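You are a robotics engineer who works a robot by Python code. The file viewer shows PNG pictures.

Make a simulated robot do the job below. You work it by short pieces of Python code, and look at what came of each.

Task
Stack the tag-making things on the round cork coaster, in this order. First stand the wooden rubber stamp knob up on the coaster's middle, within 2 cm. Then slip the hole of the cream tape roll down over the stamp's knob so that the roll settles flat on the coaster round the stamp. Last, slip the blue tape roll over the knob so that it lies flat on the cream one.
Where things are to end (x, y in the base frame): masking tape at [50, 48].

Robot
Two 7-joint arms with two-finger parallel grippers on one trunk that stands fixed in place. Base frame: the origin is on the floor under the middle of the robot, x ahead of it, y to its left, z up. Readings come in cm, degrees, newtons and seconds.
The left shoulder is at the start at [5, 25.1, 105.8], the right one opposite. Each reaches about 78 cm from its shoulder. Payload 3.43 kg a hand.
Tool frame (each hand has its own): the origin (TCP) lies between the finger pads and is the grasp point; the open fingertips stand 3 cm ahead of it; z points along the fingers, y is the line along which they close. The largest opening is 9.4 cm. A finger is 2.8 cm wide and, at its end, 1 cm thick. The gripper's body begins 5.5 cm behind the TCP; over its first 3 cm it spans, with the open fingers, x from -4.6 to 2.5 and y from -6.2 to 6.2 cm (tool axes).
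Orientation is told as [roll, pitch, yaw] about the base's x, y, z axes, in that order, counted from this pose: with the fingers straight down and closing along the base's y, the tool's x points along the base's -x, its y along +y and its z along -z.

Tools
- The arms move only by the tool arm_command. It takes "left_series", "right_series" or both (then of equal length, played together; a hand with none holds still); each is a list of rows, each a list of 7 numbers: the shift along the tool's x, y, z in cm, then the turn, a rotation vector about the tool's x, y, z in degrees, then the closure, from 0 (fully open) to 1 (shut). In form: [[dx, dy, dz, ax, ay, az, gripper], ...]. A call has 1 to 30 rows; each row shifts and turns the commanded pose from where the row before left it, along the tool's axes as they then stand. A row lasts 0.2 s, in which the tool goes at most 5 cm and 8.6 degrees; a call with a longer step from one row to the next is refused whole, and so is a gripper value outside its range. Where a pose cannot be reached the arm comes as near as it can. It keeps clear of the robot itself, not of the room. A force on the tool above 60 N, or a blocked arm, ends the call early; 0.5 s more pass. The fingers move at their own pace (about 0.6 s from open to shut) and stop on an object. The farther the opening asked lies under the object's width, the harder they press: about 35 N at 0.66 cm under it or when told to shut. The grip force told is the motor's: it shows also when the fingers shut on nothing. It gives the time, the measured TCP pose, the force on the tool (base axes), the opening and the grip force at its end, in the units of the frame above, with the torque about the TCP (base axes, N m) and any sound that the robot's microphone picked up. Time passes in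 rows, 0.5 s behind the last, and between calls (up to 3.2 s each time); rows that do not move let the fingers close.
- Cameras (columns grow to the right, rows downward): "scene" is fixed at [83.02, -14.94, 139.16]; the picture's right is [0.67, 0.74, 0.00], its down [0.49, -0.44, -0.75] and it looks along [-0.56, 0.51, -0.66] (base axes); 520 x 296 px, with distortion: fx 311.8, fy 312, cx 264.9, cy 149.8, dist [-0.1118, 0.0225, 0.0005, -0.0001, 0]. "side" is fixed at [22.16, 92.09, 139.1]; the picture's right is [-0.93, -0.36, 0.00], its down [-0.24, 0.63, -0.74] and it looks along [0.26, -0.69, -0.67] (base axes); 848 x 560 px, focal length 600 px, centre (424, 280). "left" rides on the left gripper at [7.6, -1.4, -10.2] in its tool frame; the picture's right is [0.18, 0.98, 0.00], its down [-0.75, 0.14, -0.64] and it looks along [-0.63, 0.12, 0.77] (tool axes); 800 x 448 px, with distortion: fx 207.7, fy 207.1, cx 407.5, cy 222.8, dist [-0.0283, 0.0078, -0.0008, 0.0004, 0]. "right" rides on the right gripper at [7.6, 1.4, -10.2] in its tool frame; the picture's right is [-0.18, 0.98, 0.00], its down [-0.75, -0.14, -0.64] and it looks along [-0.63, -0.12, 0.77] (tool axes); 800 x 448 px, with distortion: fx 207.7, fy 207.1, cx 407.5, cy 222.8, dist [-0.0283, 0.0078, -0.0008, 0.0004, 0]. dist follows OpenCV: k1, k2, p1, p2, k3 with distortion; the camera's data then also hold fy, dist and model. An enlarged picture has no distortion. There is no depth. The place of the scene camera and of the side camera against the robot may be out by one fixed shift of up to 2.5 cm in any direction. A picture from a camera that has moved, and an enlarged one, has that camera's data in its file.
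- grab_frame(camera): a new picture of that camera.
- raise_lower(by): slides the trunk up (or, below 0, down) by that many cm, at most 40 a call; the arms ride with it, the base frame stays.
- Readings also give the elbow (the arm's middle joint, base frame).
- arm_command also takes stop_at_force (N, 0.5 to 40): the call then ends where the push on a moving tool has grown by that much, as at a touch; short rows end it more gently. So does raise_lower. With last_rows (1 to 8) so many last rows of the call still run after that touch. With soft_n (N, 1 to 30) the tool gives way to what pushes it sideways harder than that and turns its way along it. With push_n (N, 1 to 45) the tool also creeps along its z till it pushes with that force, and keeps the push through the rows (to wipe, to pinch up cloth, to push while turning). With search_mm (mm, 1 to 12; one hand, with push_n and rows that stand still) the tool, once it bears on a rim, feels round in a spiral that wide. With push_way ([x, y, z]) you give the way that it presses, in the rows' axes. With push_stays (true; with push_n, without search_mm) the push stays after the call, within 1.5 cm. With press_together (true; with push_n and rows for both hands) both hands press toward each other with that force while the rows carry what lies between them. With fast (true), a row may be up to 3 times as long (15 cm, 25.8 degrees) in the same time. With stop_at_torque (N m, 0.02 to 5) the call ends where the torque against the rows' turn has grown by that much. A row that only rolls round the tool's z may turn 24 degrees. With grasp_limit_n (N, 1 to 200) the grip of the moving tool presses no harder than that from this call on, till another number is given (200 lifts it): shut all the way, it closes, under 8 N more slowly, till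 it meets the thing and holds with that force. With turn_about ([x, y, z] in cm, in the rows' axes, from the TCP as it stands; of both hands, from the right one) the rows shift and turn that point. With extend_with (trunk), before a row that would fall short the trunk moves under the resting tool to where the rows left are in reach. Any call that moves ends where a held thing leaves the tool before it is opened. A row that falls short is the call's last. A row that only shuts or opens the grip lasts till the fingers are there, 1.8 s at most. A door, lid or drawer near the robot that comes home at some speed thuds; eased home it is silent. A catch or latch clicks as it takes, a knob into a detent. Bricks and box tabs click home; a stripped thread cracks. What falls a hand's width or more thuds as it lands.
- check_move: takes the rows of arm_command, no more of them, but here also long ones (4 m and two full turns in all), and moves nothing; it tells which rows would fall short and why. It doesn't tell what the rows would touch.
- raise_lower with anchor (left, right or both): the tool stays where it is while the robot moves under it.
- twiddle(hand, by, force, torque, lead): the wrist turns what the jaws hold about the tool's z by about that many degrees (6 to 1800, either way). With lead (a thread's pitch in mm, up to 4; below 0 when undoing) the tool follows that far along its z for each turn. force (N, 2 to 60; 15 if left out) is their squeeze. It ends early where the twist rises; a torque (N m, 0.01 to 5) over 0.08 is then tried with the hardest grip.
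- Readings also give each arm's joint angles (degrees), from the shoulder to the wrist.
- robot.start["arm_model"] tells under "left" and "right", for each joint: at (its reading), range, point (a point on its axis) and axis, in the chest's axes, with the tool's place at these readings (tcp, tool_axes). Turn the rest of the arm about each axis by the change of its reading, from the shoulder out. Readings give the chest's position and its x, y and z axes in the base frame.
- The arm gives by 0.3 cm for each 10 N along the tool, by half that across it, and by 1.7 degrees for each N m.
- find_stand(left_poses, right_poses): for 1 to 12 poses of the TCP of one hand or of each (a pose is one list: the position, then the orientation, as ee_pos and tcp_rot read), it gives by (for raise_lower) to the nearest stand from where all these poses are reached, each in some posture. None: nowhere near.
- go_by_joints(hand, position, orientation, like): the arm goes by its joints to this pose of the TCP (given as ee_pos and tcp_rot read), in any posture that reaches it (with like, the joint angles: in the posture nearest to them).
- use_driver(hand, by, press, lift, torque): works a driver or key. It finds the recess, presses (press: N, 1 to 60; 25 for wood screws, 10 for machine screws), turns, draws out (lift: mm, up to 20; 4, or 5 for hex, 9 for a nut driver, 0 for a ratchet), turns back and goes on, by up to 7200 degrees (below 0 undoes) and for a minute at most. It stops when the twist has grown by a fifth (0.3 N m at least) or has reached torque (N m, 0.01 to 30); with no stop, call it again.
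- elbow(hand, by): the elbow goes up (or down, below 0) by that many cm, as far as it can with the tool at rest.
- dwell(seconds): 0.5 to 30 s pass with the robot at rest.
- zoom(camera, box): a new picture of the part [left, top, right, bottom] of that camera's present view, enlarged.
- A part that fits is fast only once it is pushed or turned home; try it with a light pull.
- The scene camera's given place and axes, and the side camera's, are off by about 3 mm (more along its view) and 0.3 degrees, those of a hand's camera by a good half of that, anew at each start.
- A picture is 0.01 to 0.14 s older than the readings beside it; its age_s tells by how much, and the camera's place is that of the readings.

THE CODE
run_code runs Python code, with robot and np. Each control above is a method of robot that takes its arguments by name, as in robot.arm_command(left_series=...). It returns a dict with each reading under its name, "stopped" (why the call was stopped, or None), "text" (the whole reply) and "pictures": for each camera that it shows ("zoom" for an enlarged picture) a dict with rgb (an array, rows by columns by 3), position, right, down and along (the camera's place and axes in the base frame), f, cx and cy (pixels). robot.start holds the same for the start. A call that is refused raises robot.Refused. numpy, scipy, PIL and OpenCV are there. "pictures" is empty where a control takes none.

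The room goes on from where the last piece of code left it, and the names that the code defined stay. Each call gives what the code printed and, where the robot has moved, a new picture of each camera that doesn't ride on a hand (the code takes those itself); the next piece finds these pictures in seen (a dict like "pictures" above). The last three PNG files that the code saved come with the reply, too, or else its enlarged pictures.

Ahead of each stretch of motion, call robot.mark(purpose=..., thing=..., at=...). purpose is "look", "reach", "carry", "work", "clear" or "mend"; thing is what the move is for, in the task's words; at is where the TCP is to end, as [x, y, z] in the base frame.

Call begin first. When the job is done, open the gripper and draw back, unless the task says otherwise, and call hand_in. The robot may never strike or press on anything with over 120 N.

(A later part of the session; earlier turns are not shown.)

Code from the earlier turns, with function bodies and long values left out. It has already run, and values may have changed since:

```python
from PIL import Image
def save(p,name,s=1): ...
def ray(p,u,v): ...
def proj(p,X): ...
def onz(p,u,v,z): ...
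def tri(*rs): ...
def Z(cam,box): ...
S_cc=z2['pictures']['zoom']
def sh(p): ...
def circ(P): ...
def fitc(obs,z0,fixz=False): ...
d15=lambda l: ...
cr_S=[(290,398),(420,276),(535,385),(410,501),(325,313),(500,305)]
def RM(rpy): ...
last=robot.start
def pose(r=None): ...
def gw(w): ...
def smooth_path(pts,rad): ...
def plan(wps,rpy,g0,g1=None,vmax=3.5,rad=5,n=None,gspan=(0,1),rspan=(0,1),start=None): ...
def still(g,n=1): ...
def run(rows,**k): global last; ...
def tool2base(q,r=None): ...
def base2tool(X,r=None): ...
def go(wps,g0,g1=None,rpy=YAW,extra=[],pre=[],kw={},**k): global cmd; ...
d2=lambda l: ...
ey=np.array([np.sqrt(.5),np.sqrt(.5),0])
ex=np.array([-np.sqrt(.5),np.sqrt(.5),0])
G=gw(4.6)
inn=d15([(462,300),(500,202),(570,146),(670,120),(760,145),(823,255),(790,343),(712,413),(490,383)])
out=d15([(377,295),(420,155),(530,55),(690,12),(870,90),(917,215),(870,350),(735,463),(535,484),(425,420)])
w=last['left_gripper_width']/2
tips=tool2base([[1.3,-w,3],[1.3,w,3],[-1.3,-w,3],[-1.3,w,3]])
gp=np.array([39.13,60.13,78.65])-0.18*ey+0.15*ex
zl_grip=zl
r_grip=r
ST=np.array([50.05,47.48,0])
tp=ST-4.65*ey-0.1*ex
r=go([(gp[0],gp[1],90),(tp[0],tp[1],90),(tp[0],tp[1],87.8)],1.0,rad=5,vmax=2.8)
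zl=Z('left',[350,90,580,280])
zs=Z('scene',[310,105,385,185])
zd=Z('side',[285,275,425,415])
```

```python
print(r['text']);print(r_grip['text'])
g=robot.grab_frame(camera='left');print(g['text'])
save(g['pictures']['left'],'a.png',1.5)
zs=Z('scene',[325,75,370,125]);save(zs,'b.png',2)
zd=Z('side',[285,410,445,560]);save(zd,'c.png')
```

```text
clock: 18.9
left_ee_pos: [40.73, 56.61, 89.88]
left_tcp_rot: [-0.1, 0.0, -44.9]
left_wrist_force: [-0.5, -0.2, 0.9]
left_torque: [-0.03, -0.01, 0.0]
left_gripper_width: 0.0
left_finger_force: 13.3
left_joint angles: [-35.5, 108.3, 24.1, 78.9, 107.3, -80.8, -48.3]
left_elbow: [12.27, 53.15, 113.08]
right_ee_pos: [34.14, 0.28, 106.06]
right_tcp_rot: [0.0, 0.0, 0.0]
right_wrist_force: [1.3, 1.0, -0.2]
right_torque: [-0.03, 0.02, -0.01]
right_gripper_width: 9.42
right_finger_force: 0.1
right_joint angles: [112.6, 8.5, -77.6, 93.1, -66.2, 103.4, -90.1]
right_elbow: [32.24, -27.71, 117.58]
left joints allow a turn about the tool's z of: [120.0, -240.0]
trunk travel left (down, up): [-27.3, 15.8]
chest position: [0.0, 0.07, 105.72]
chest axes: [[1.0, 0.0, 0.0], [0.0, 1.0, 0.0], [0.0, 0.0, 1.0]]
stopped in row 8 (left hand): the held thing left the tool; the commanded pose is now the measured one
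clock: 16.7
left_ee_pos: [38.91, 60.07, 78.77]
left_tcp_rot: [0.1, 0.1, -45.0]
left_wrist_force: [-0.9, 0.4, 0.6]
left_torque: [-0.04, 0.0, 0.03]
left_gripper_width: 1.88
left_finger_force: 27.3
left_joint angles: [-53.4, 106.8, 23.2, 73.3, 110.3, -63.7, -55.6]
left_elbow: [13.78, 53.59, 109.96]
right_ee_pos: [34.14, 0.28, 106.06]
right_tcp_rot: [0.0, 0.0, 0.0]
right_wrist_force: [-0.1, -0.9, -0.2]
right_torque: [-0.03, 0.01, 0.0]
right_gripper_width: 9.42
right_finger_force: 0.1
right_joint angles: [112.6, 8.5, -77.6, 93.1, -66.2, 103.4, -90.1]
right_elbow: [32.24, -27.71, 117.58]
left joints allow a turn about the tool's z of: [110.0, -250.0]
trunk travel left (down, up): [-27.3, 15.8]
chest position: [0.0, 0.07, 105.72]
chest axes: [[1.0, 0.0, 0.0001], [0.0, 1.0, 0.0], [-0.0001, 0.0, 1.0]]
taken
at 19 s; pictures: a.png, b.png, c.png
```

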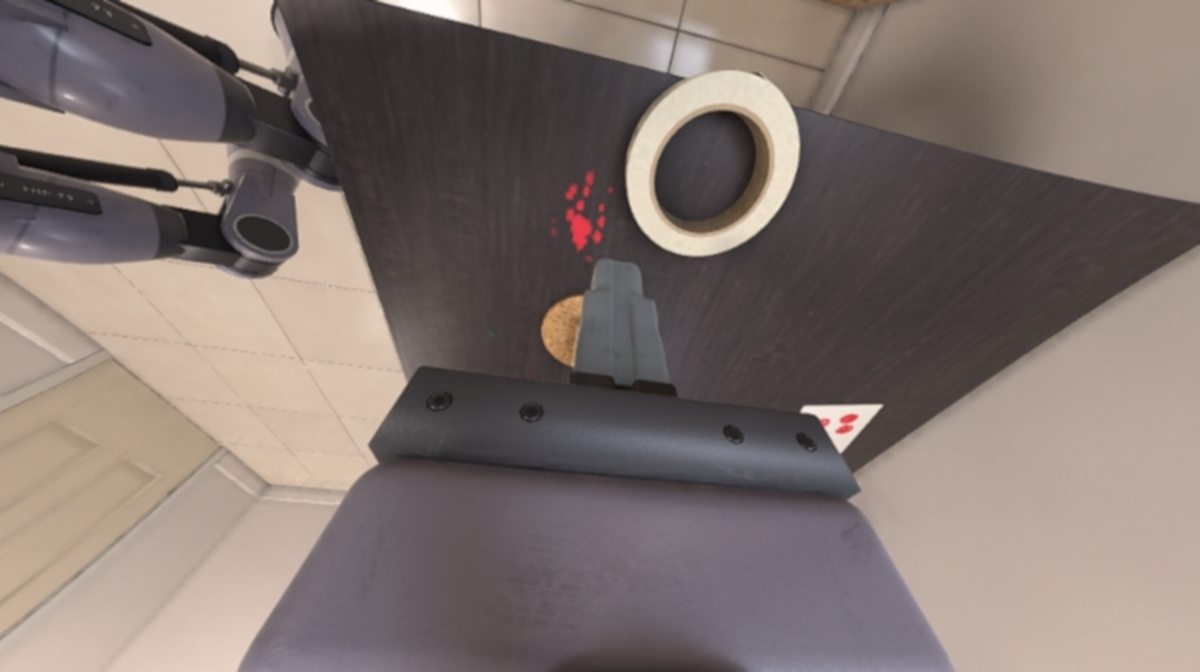

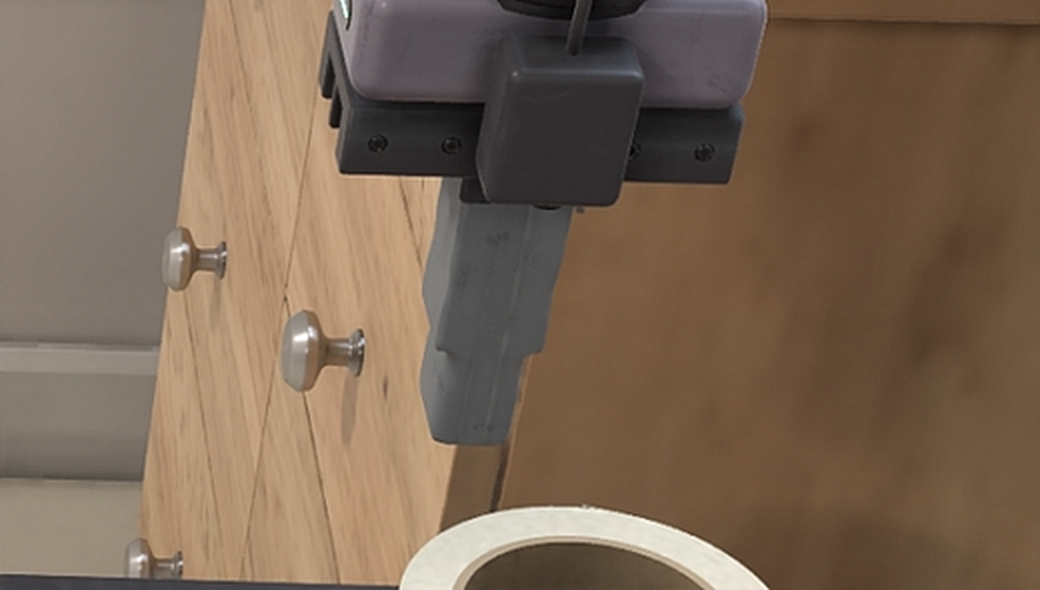

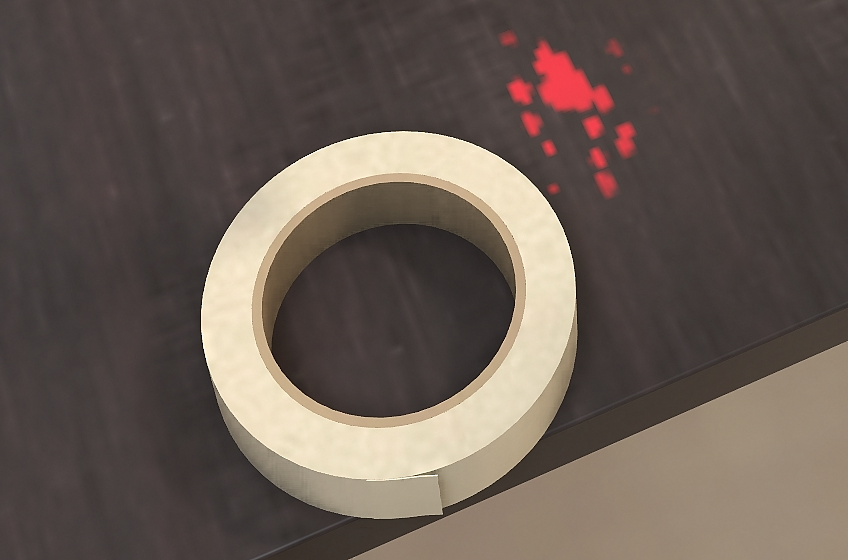

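```python
d=robot.dwell(seconds=0.5)
print(d['left_finger_force'],d['left_gripper_width'],d['left_wrist_force'],d['left_torque'],d['left_ee_pos'],d['clock'])
print(fitc([(sh(zd),[(201,320),(400,131),(576,295),(385,480)])],77.27,True),fitc([(sh(S_cc),cr_S)],77.27,True))
im=Image.fromarray(zl_grip['rgb']).crop((130,160,450,420)).resize((1280,1040),Image.LANCZOS);im.save('a.png')
zf=Z('left',[375,160,455,270]);save(zf,'b.png',1.5)
```

```text
13.4 0.0 [0.5, 0.3, -0.1] [0.01, -0.03, -0.02] [40.71, 56.63, 89.87] 19.5
(array([42.04, 63.7 , 77.27,  5.59]), np.float64(0.007495854250931989)) (array([42.22, 63.47, 77.27,  5.6 ]), np.float64(0.05208018522437269))
at 19 s; pictures: scene, side, a.png, b.png
```

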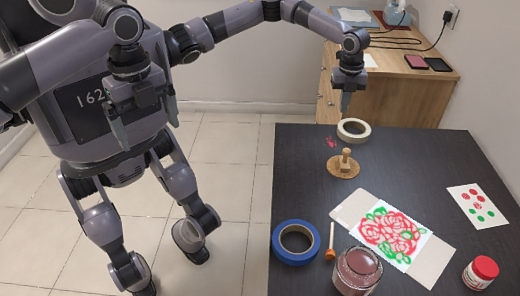

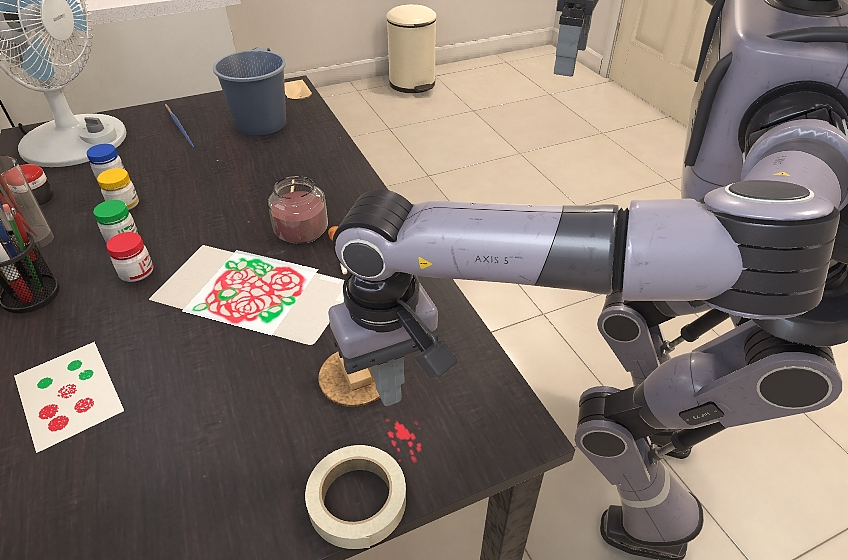

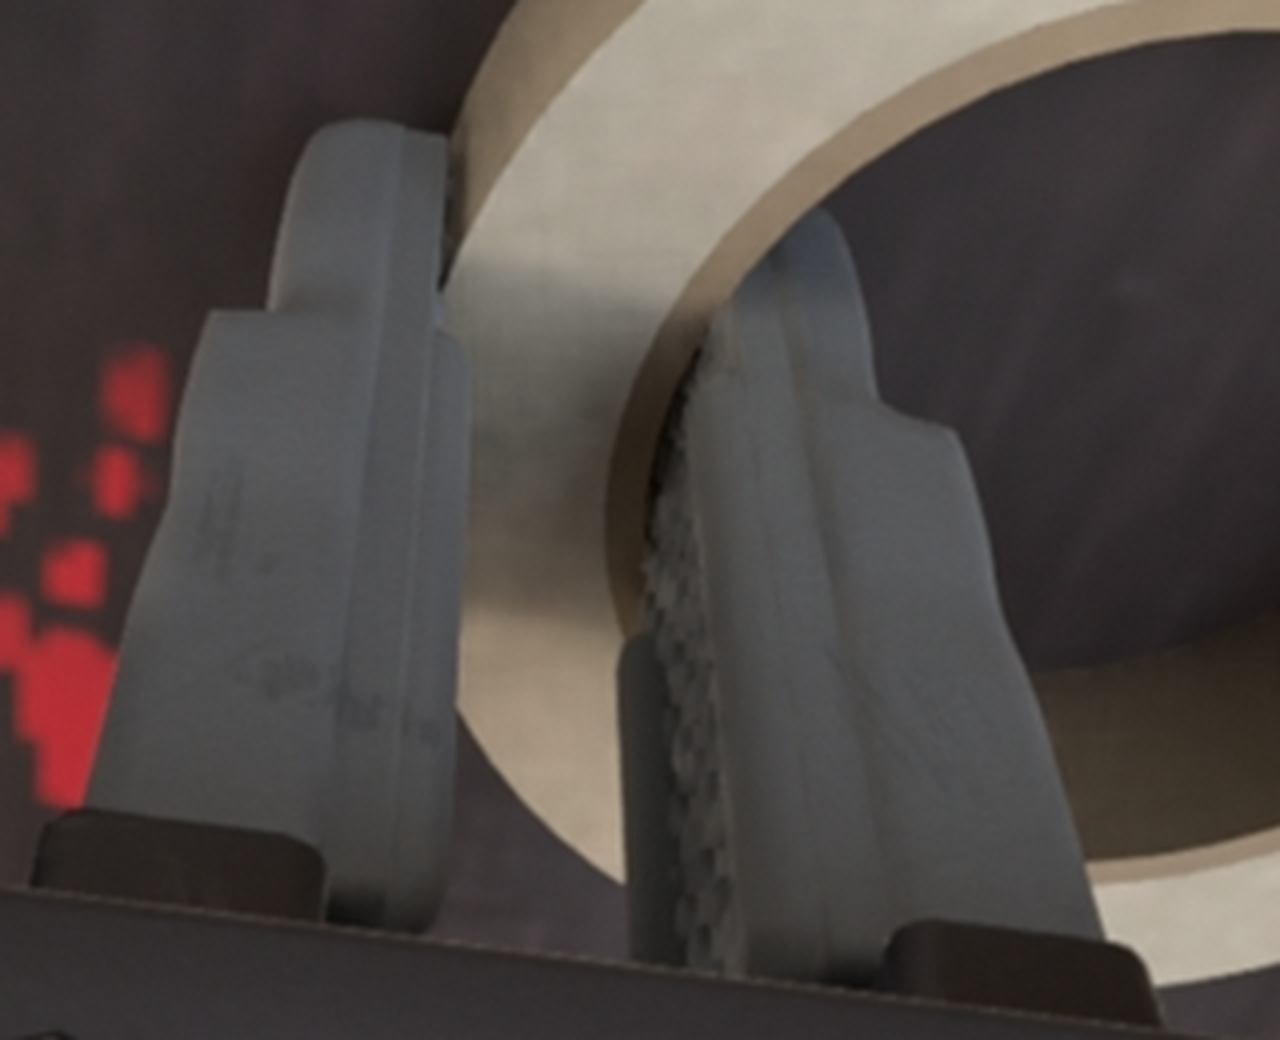

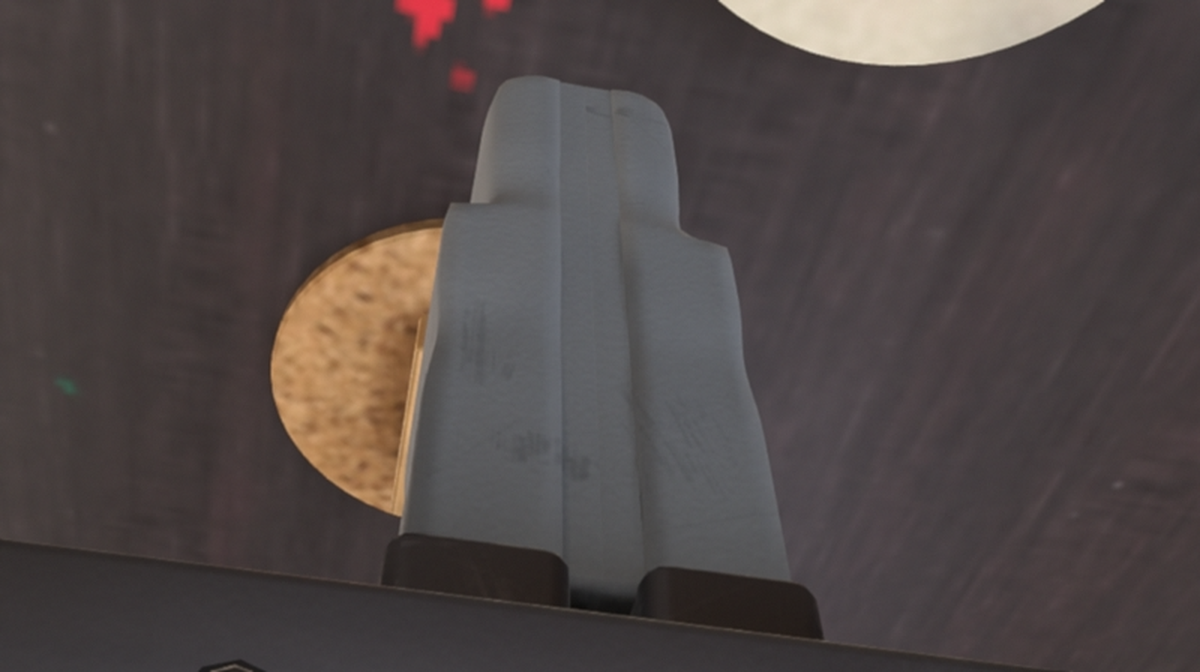

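```python
def on_toolplane(p,uv,r,axis,val):
    o,d=ray(p,*uv);P,R=pose(r);o=(o-P)@R;d=d@R
    return o+d*(val-o[axis])/d[axis]
print('cam in tool',base2tool(zl_grip['position'],r_grip))
for name,uv in {'tip':(447,137),'ridge0':(440,295),'ridge1':(470,370),'step':(210,312),'stepin':(268,310),'tipout':(300,165),'top':(85,808)}.items():
    u,v=130+uv[0]/4,160+uv[1]/4
    print(name,on_toolplane(zl_grip,(u,v),r_grip,0,1.4),on_toolplane(zl_grip,(u,v),r_grip,0,1.1))
inn=d15([(500,318),(580,268),(675,251),(770,275),(831,370),(800,460),(720,528),(610,563)])
out=d15([(400,280),(550,168),(710,135),(895,208),(938,320),(880,468),(750,570),(635,609)])
for z in (77.3,77.5,77.7):
    print(z,fitc([(zl_grip,inn)],z,True),fitc([(zl_grip,out)],z,True))
```

```text
cam in tool [[  7.58  -1.45 -10.29]]
tip [ 1.4  -0.96  2.28] [ 1.1  -0.94  2.89]
ridge0 [ 1.4  -0.92  0.12] [ 1.1  -0.9   0.63]
ridge1 [ 1.4  -0.71 -0.67] [ 1.1  -0.68 -0.21]
step [ 1.4  -2.27 -0.49] [ 1.1  -2.31 -0.02]
stepin [ 1.4  -1.94 -0.37] [ 1.1  -1.97  0.11]
tipout [ 1.4  -1.93  1.5 ] [ 1.1  -1.96  2.07]
top [ 1.4  -2.27 -4.55] [ 1.1  -2.31 -4.27]
77.3 (array([42.54, 63.25, 77.3 ,  3.88]), np.float64(0.022635673365391747)) (array([42.52, 63.24, 77.3 ,  5.73]), np.float64(0.03518132423474068))
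77.5 (array([42.37, 63.27, 77.5 ,  3.82]), np.float64(0.0222510400031917)) (array([42.35, 63.26, 77.5 ,  5.63]), np.float64(0.034583510738822744))
77.7 (array([42.2 , 63.29, 77.7 ,  3.75]), np.float64(0.02186640664099534)) (array([42.18, 63.28, 77.7 ,  5.54]), np.float64(0.033985697242903415))
at 19 s; pictures: none, as the robot has not moved
```

```python
cmd=(np.array([40.72,56.62,89.87]),RM([-0.05,0,-44.95]))
gp=np.array([38.92,60.27,77.95])
robot.mark(purpose='mend',thing='cream tape roll',at=list(map(float,gp)))
r=go([(gp[0],gp[1],85),(gp[0],gp[1],81.2)],G,rad=3,vmax=2.5,kw=dict(grasp_limit_n=200))
if r['left_gripper_width']>4.2 and not r['stopped']:
    r=go([gp],G,n=9,kw=dict(stop_at_force=3))
zl=Z('left',[350,90,580,280]);save(zl,'a.png',1.5)
zs=Z('scene',[322,108,378,152]);save(zs,'b.png',2)
zd=Z('side',[285,410,445,560]);save(zd,'c.png')
```

```text
{'stopped': None, 'clock': 21.0, 'left_ee_pos': [38.88, 60.24, 81.16], 'left_tcp_rot': [-0.1, 0.0, -44.9], 'left_wrist_force': [0.6, 0.0, -0.7], 'left_torque': [0.03, 0.01, 0.01], 'left_gripper_width': 4.61, 'left_finger_force': 0.1, 'left_elbow': [12.36, 53.37, 110.1], 'left_joint angles': [-48.0, 105.8, 22.4, 73.7, 108.8, -68.2, -55.5], 'chest position': [0.0, 0.07, 105.72]}
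{'stopped': None, 'clock': 23.1, 'left_ee_pos': [38.94, 60.28, 77.88], 'left_tcp_rot': [-0.1, 0.0, -44.9], 'left_wrist_force': [0.2, 0.5, -0.5], 'left_torque': [0.01, 0.02, 0.02], 'left_gripper_width': 4.61, 'left_finger_force': 0.0, 'left_elbow': [13.86, 53.26, 109.75], 'left_joint angles': [-55.5, 107.5, 23.2, 72.1, 111.9, -62.3, -56.7], 'chest position': [0.0, 0.07, 105.72]}
at 23 s; pictures: scene, side, a.png, b.png, c.png
```

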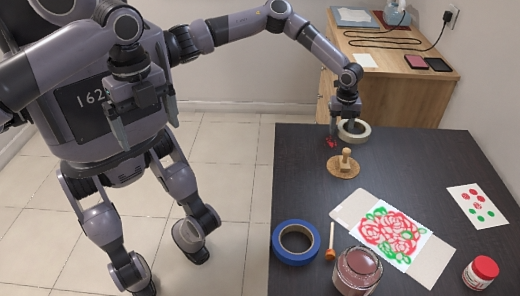

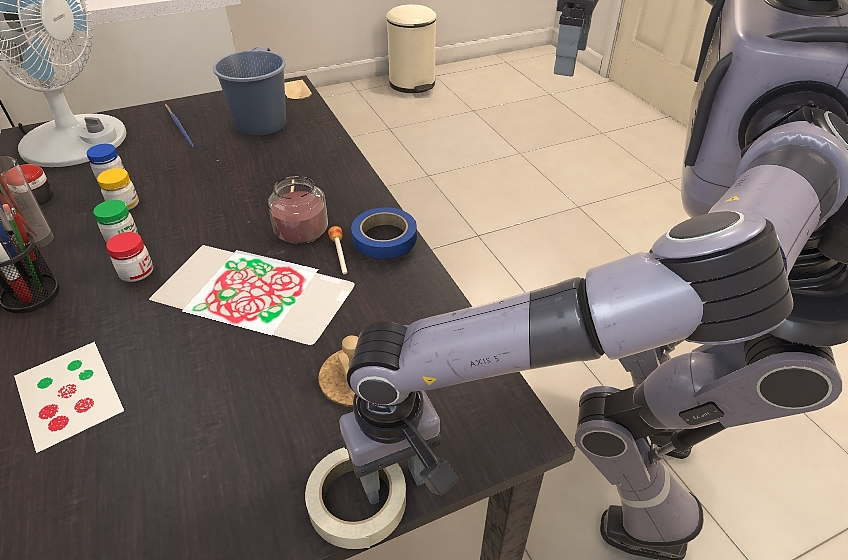

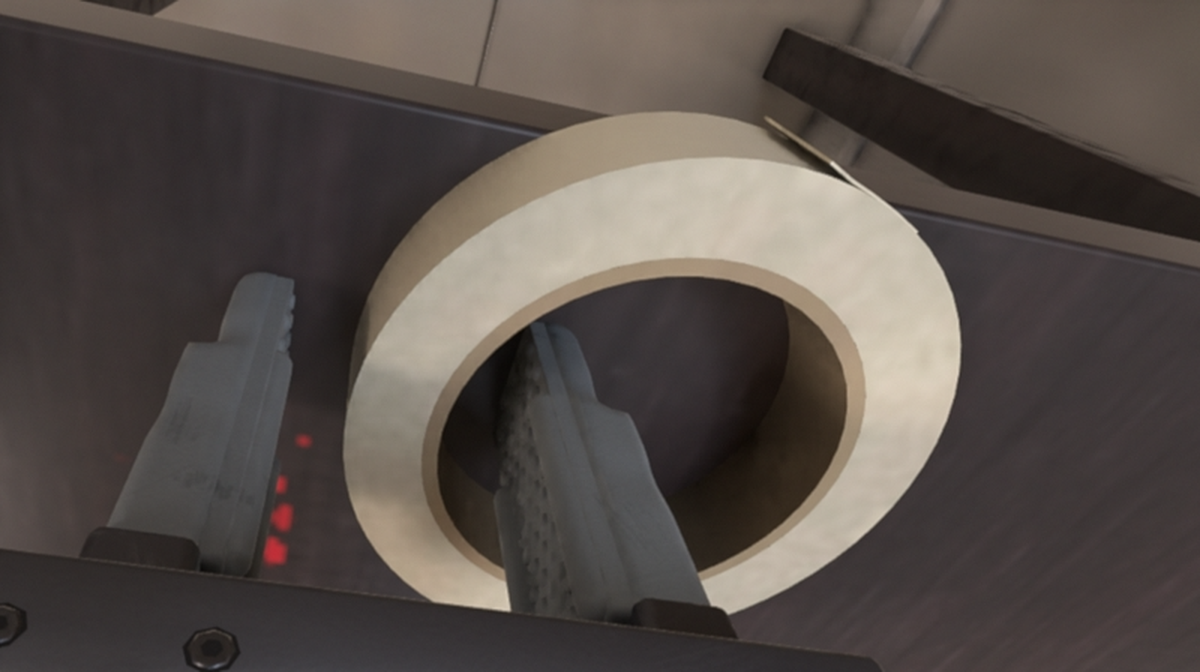

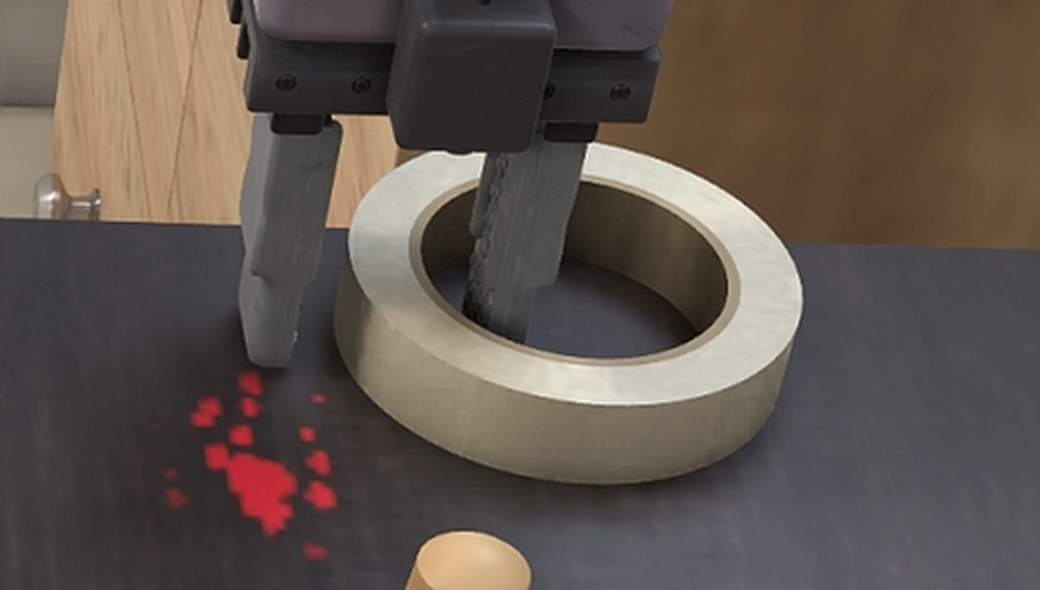

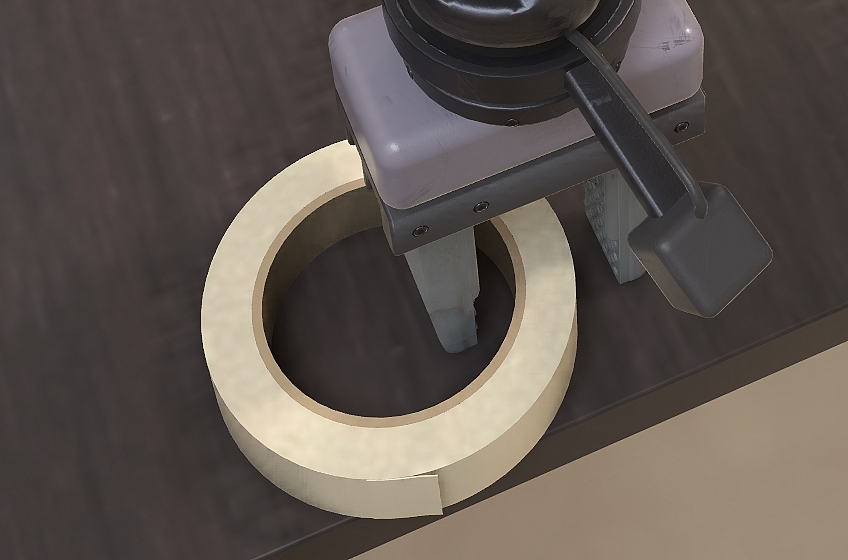

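```python
r=run(still(1.0,2));r_grip=r
zl_grip=Z('left',[350,90,580,280]);save(zl_grip,'a.png',1.5)
robot.mark(purpose='carry',thing='cream tape roll',at=[float(tp[0]),float(tp[1]),78.4])
r=go([gp+[0,0,2.5]],1.0,n=5)
zl=Z('left',[350,90,580,280]);save(zl,'b.png',1.5)
zs=Z('scene',[322,108,378,152]);save(zs,'c.png',2)
```

```text
{'stopped': None, 'clock': 24.2, 'left_ee_pos': [38.95, 60.28, 77.89], 'left_tcp_rot': [-0.1, 0.0, -44.9], 'left_wrist_force': [0.4, 0.0, -0.7], 'left_torque': [-0.04, -0.04, 0.02], 'left_gripper_width': 1.88, 'left_finger_force': 31.4, 'left_elbow': [13.92, 53.16, 109.88], 'left_joint angles': [-55.5, 107.5, 23.3, 72.1, 111.9, -62.3, -56.7], 'chest position': [0.0, 0.07, 105.72]}
{'stopped': None, 'clock': 25.6, 'left_ee_pos': [38.8, 60.28, 80.51], 'left_tcp_rot': [-0.2, 0.0, -44.9], 'left_wrist_force': [-1.1, 0.1, 0.0], 'left_torque': [-0.06, -0.03, 0.01], 'left_gripper_width': 1.88, 'left_finger_force': 32.1, 'left_elbow': [12.91, 53.52, 110.27], 'left_joint angles': [-49.4, 105.9, 22.4, 73.6, 109.3, -66.9, -55.6], 'chest position': [0.0, 0.08, 105.72]}
at 26 s; pictures: scene, side, a.png, b.png, c.png
```

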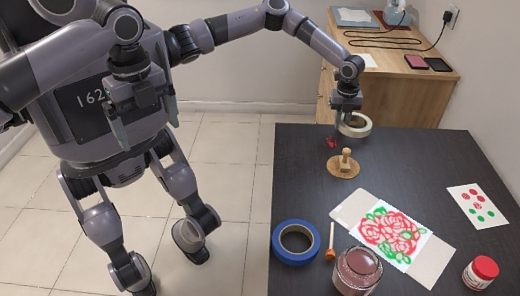

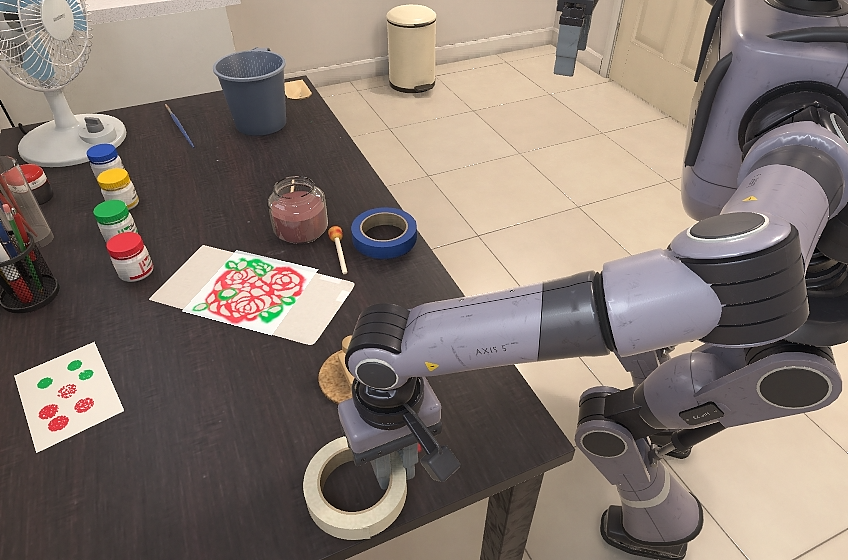

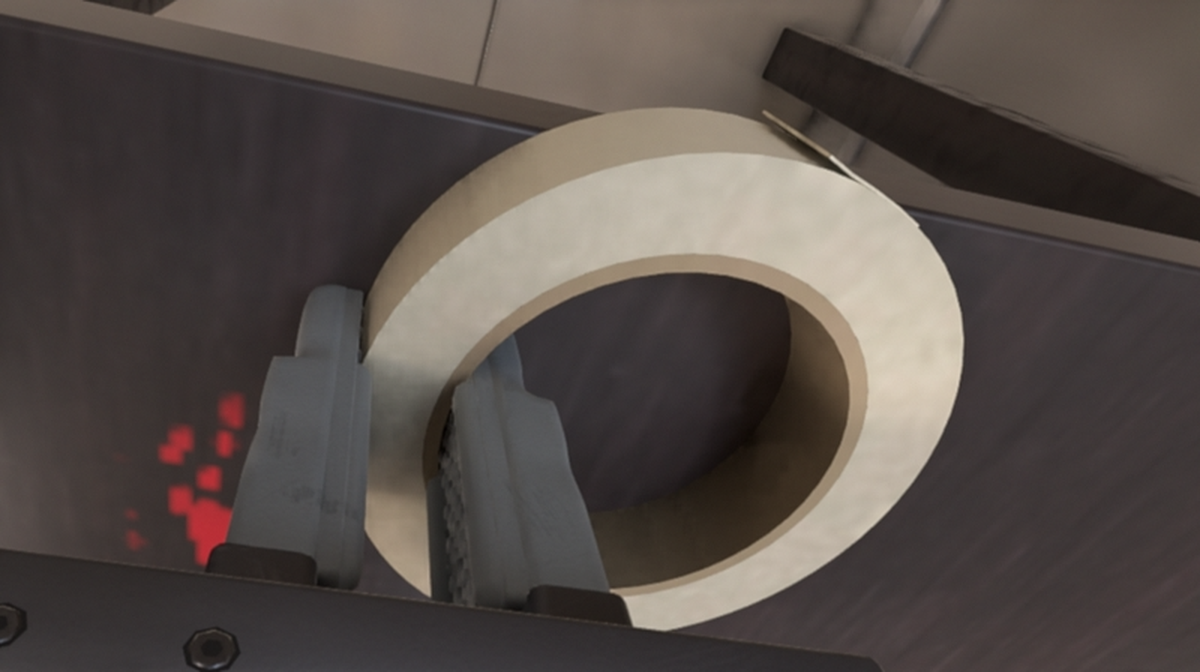

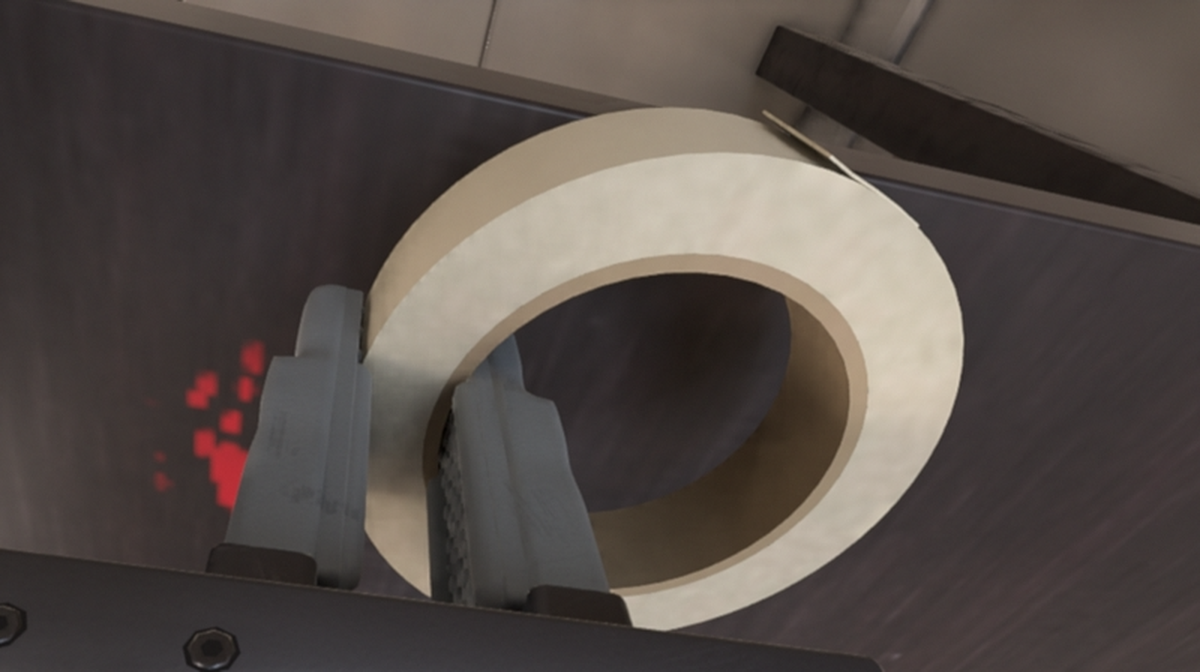

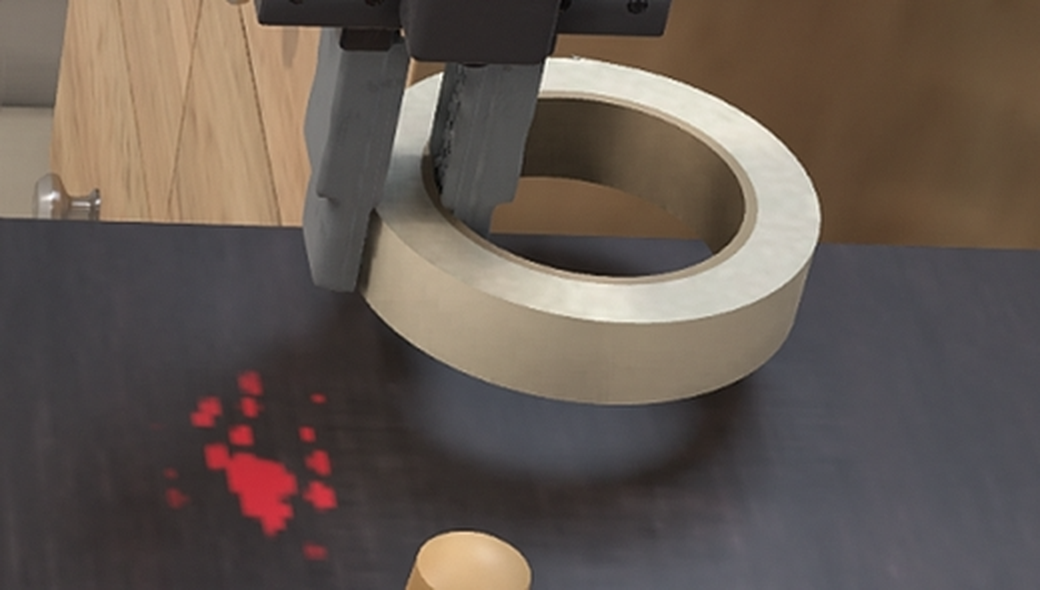

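```python
r=go([(gp[0],gp[1],88.8),(tp[0],tp[1],88.8),(tp[0],tp[1],86.8)],1.0,rad=4,vmax=2.5)
zl=Z('left',[350,90,580,280]);save(zl,'a.png',1.5)
zs=Z('scene',[310,115,385,185]);save(zs,'b.png',2)
zd=Z('side',[285,285,425,415]);save(zd,'c.png')
```

```text
{'stopped': None, 'clock': 29.2, 'left_ee_pos': [46.88, 44.2, 86.93], 'left_tcp_rot': [-0.2, 0.0, -44.9], 'left_wrist_force': [-0.2, 0.3, -1.4], 'left_torque': [-0.02, 0.04, 0.02], 'left_gripper_width': 1.88, 'left_finger_force': 31.5, 'left_elbow': [20.17, 48.61, 115.84], 'left_joint angles': [-51.2, 125.5, 30.5, 84.5, 115.8, -68.0, -31.5], 'chest position': [0.0, 0.07, 105.72]}
at 29 s; pictures: scene, side, a.png, b.png, c.png
```

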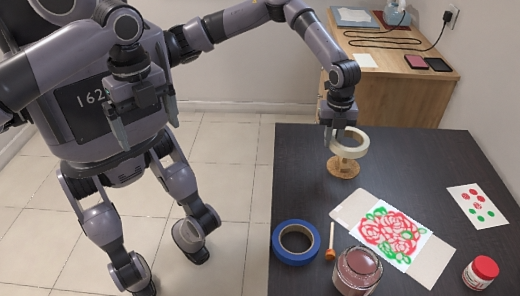

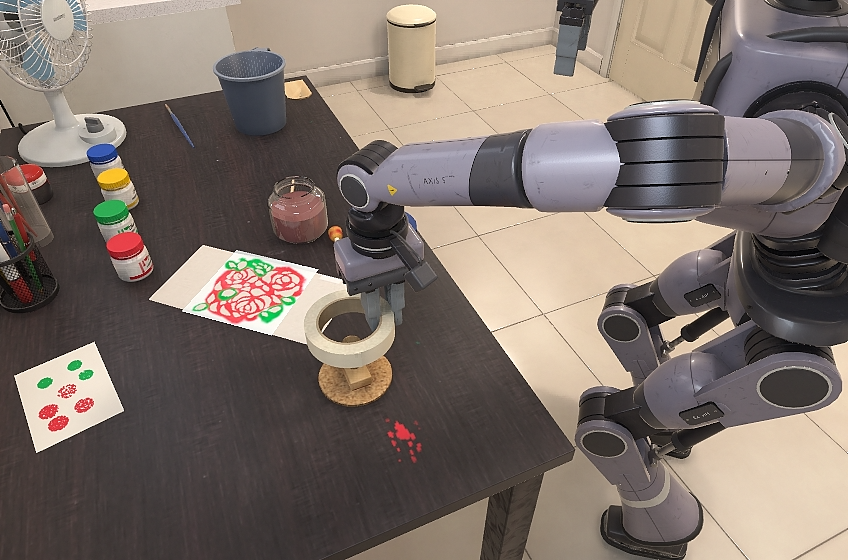

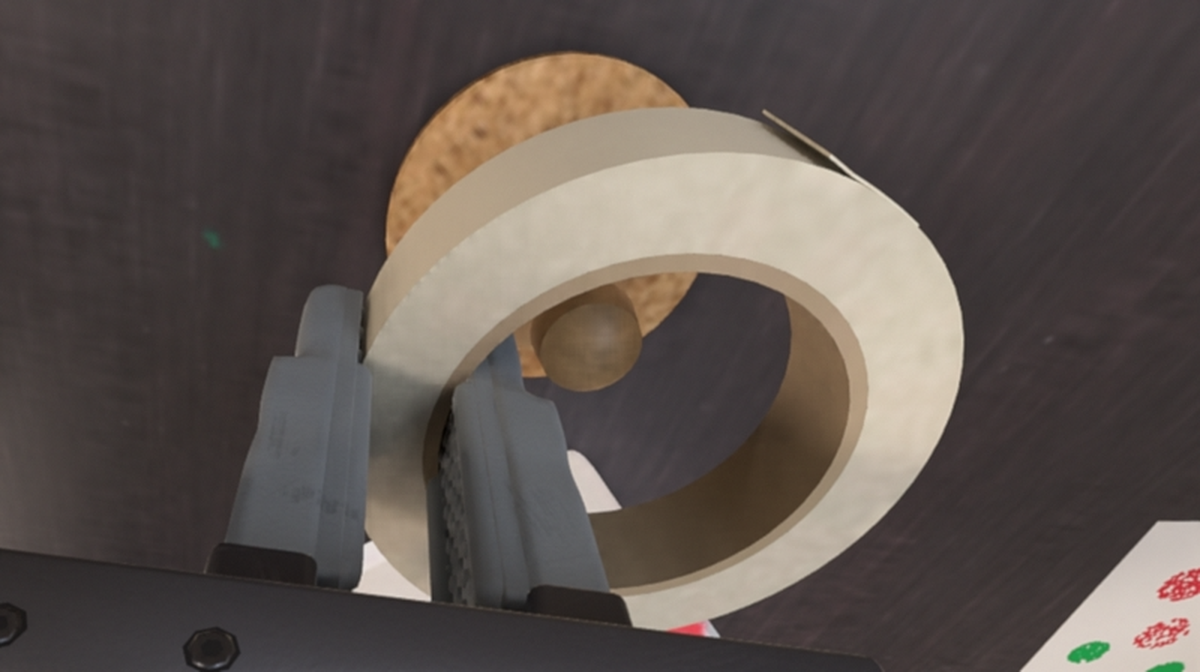

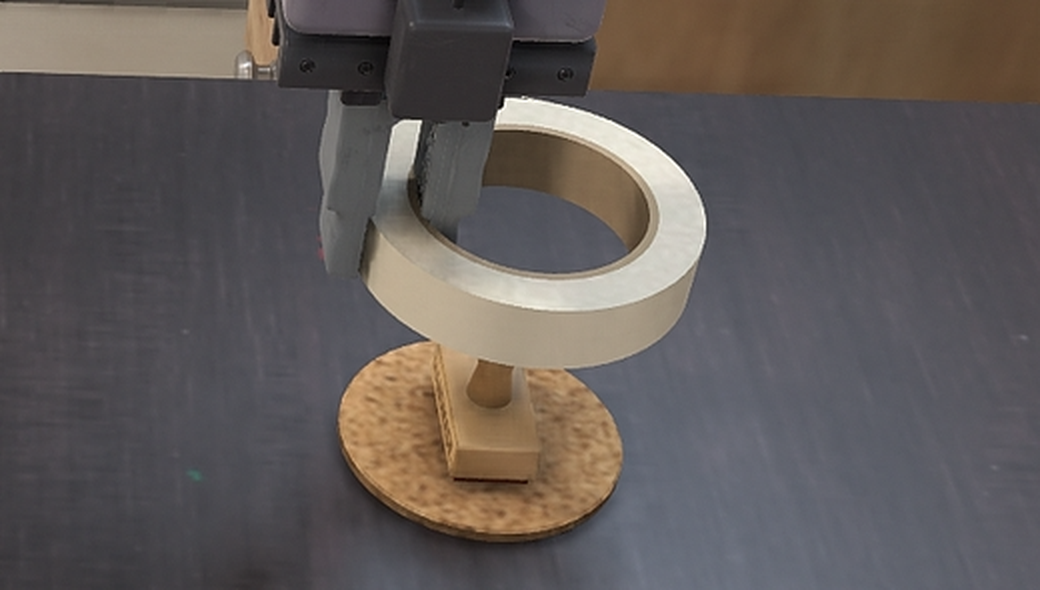

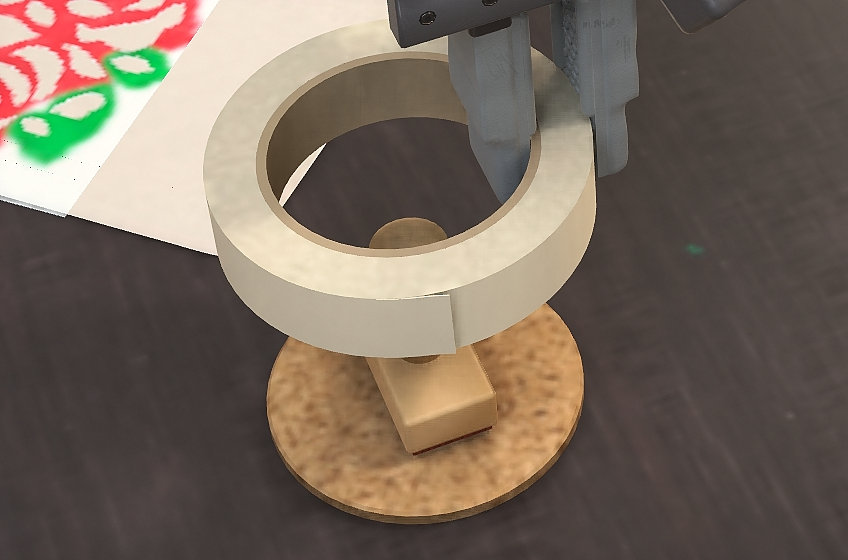

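```python
ro=fitc([(sh(zd),[(203,167),(385,298),(594,150),(300,42),(240,250),(540,240)]),(sh(zs),d2([(706,222),(565,310),(620,122),(420,270),(675,280)]))],86.3)
ri=fitc([(sh(zd),[(267,165),(385,249),(400,58),(500,207)]),(sh(zs),d2([(650,215),(555,273),(520,131),(460,248)]))],86.3)
nb=fitc([(sh(zd),[(420,363),(402,358),(440,356)]),(sh(zs),d2([(466,393),(490,407),(512,396)]))],77.2)
print(ro,ri,nb)
a=onz(sh(zd),406,424,77.05);b=onz(sh(zd),496,395,77.05);c=onz(sh(zs),455/2,452/2,77.05);d_=onz(sh(zs),540/2,453/2,77.05)
print(a,b,c,d_,(a+b+c+d_)/4)
inn=d15([(515,333),(600,286),(690,273),(785,297),(850,390),(820,478),(740,550),(612,589)])
print('hand: hole',fitc([(zl,inn)],86.58,True),'knob',fitc([(zl,d15([(540,352),(597,303),(641,342),(585,391)]))],81.95,True))
```

```text
(array([49.96, 47.65, 86.02,  5.63]), np.float64(0.07399346007075955)) (array([50.  , 47.67, 85.95,  3.78]), np.float64(0.07384513172562356)) (array([50.08, 47.65, 77.38,  0.87]), np.float64(0.0663484401151503))
[49.12 50.44 77.05] [47.03 48.46 77.05] [51.11 44.59 77.05] [53.12 46.72 77.05] [50.09 47.55 77.05]
hand: hole (array([50.13, 47.35, 86.58,  3.74]), np.float64(0.022592404596039246)) knob (array([50.48, 47.27, 81.95,  1.21]), np.float64(0.005571280120451958))
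at 29 s; pictures: none, as the robot has not moved
```

```python
tp=tp+np.array([0.16,-0.04,0])
r=go([(tp[0],tp[1],80.8)],1.0,vmax=1.5)
zl=Z('left',[350,90,580,280]);save(zl,'a.png',1.5)
zs=Z('scene',[310,125,380,190]);save(zs,'b.png',2)
zd=Z('side',[295,310,415,420]);save(zd,'c.png')
```

```text
{'stopped': None, 'clock': 31.1, 'left_ee_pos': [46.91, 44.08, 81.01], 'left_tcp_rot': [-0.2, 0.0, -44.9], 'left_wrist_force': [0.3, 0.4, -1.5], 'left_torque': [-0.04, 0.04, 0.02], 'left_gripper_width': 1.88, 'left_finger_force': 31.8, 'left_elbow': [21.83, 48.31, 113.8], 'left_joint angles': [-60.0, 126.8, 30.6, 83.0, 114.9, -59.9, -31.3], 'chest position': [0.0, 0.08, 105.72]}
at 31 s; pictures: scene, side, a.png, b.png, c.png
```

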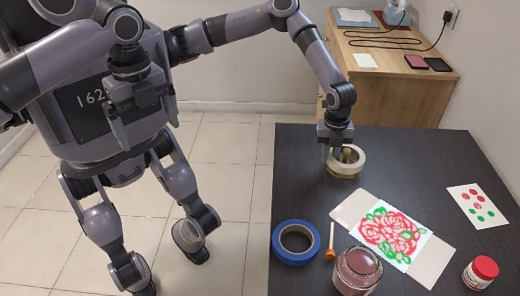

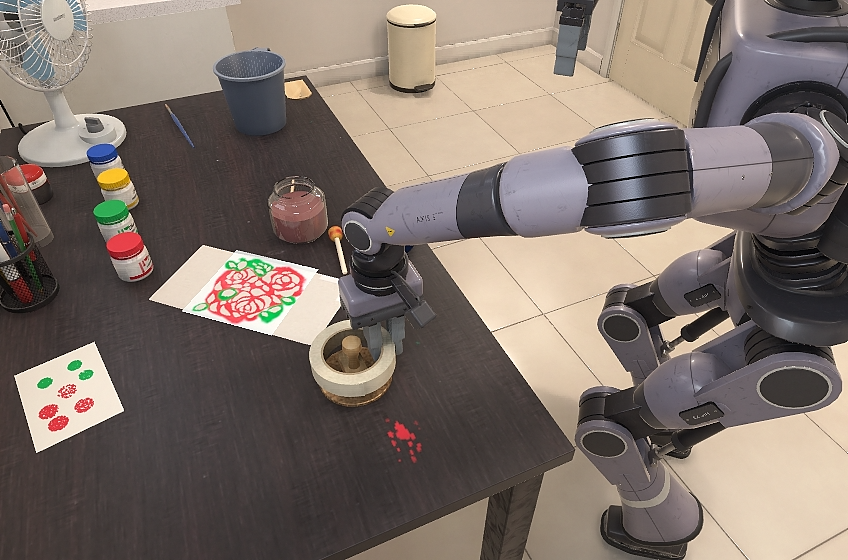

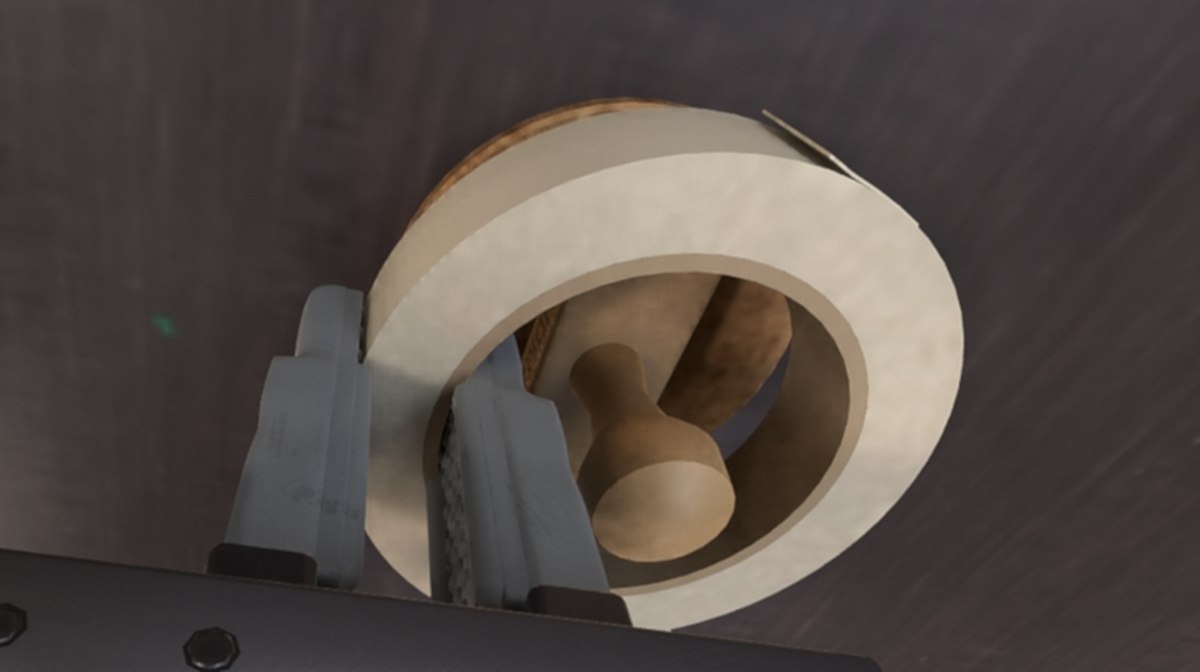

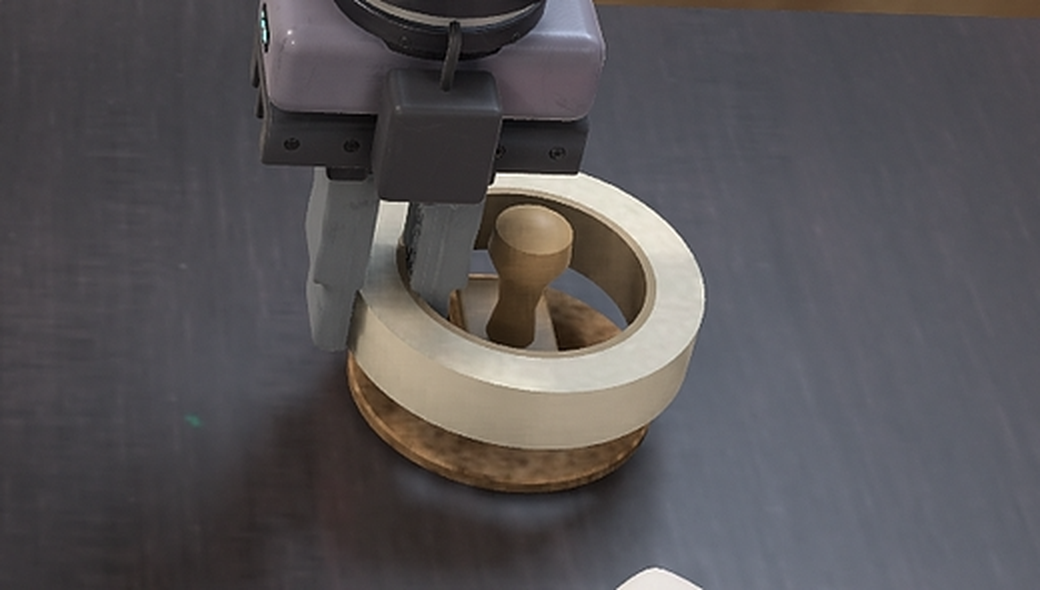

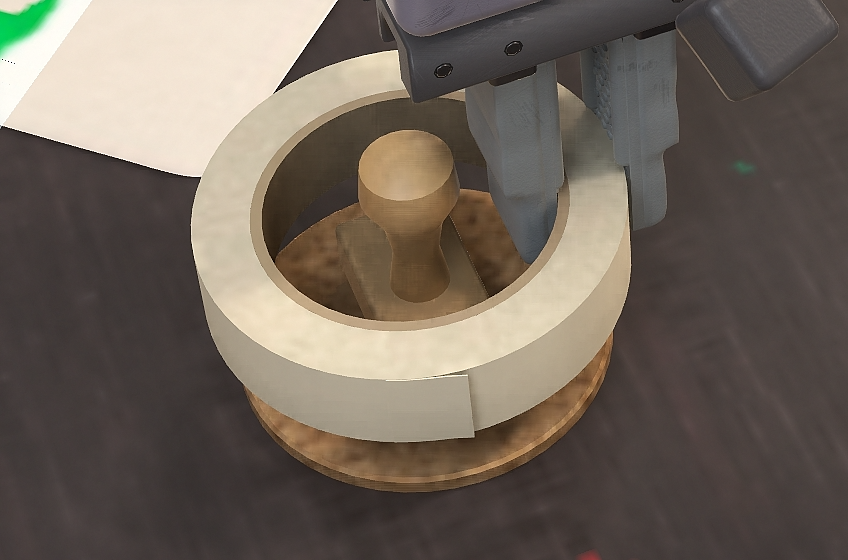

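```python
ri=fitc([(sh(zd),[(262,218),(400,321),(400,97),(520,275)]),(sh(zs),d2([(646,290),(545,351),(510,193),(440,313)]))],80.2)
print(ri)
r=go([(tp[0],tp[1],78.05)],1.0,n=9,kw=dict(stop_at_force=3))
zl=Z('left',[350,90,580,290]);save(zl,'a.png',1.5)
zs=Z('scene',[310,125,380,190]);save(zs,'b.png',2)
zd=Z('side',[295,310,415,420]);save(zd,'c.png')
```

```text
(array([50.16, 47.59, 80.08,  3.78]), np.float64(0.0734708308086345))
{'stopped': "stopped in row 9 (left hand): the force on the tool changed by as much as was asked; the commanded pose now lies on the row's line, as far along as the tool got", 'clock': 33.3, 'left_ee_pos': [46.99, 44.12, 78.69], 'left_tcp_rot': [0.1, -0.2, -44.9], 'left_wrist_force': [-0.2, -0.3, 0.7], 'left_torque': [-0.06, 0.02, -0.01], 'left_gripper_width': 1.88, 'left_finger_force': 32.1, 'left_elbow': [22.94, 47.81, 113.6], 'left_joint angles': [-62.1, 129.0, 27.4, 82.1, 117.2, -55.1, -32.2], 'chest position': [0.13, -0.03, 105.68]}
at 33 s; pictures: scene, side, a.png, b.png, c.png
```

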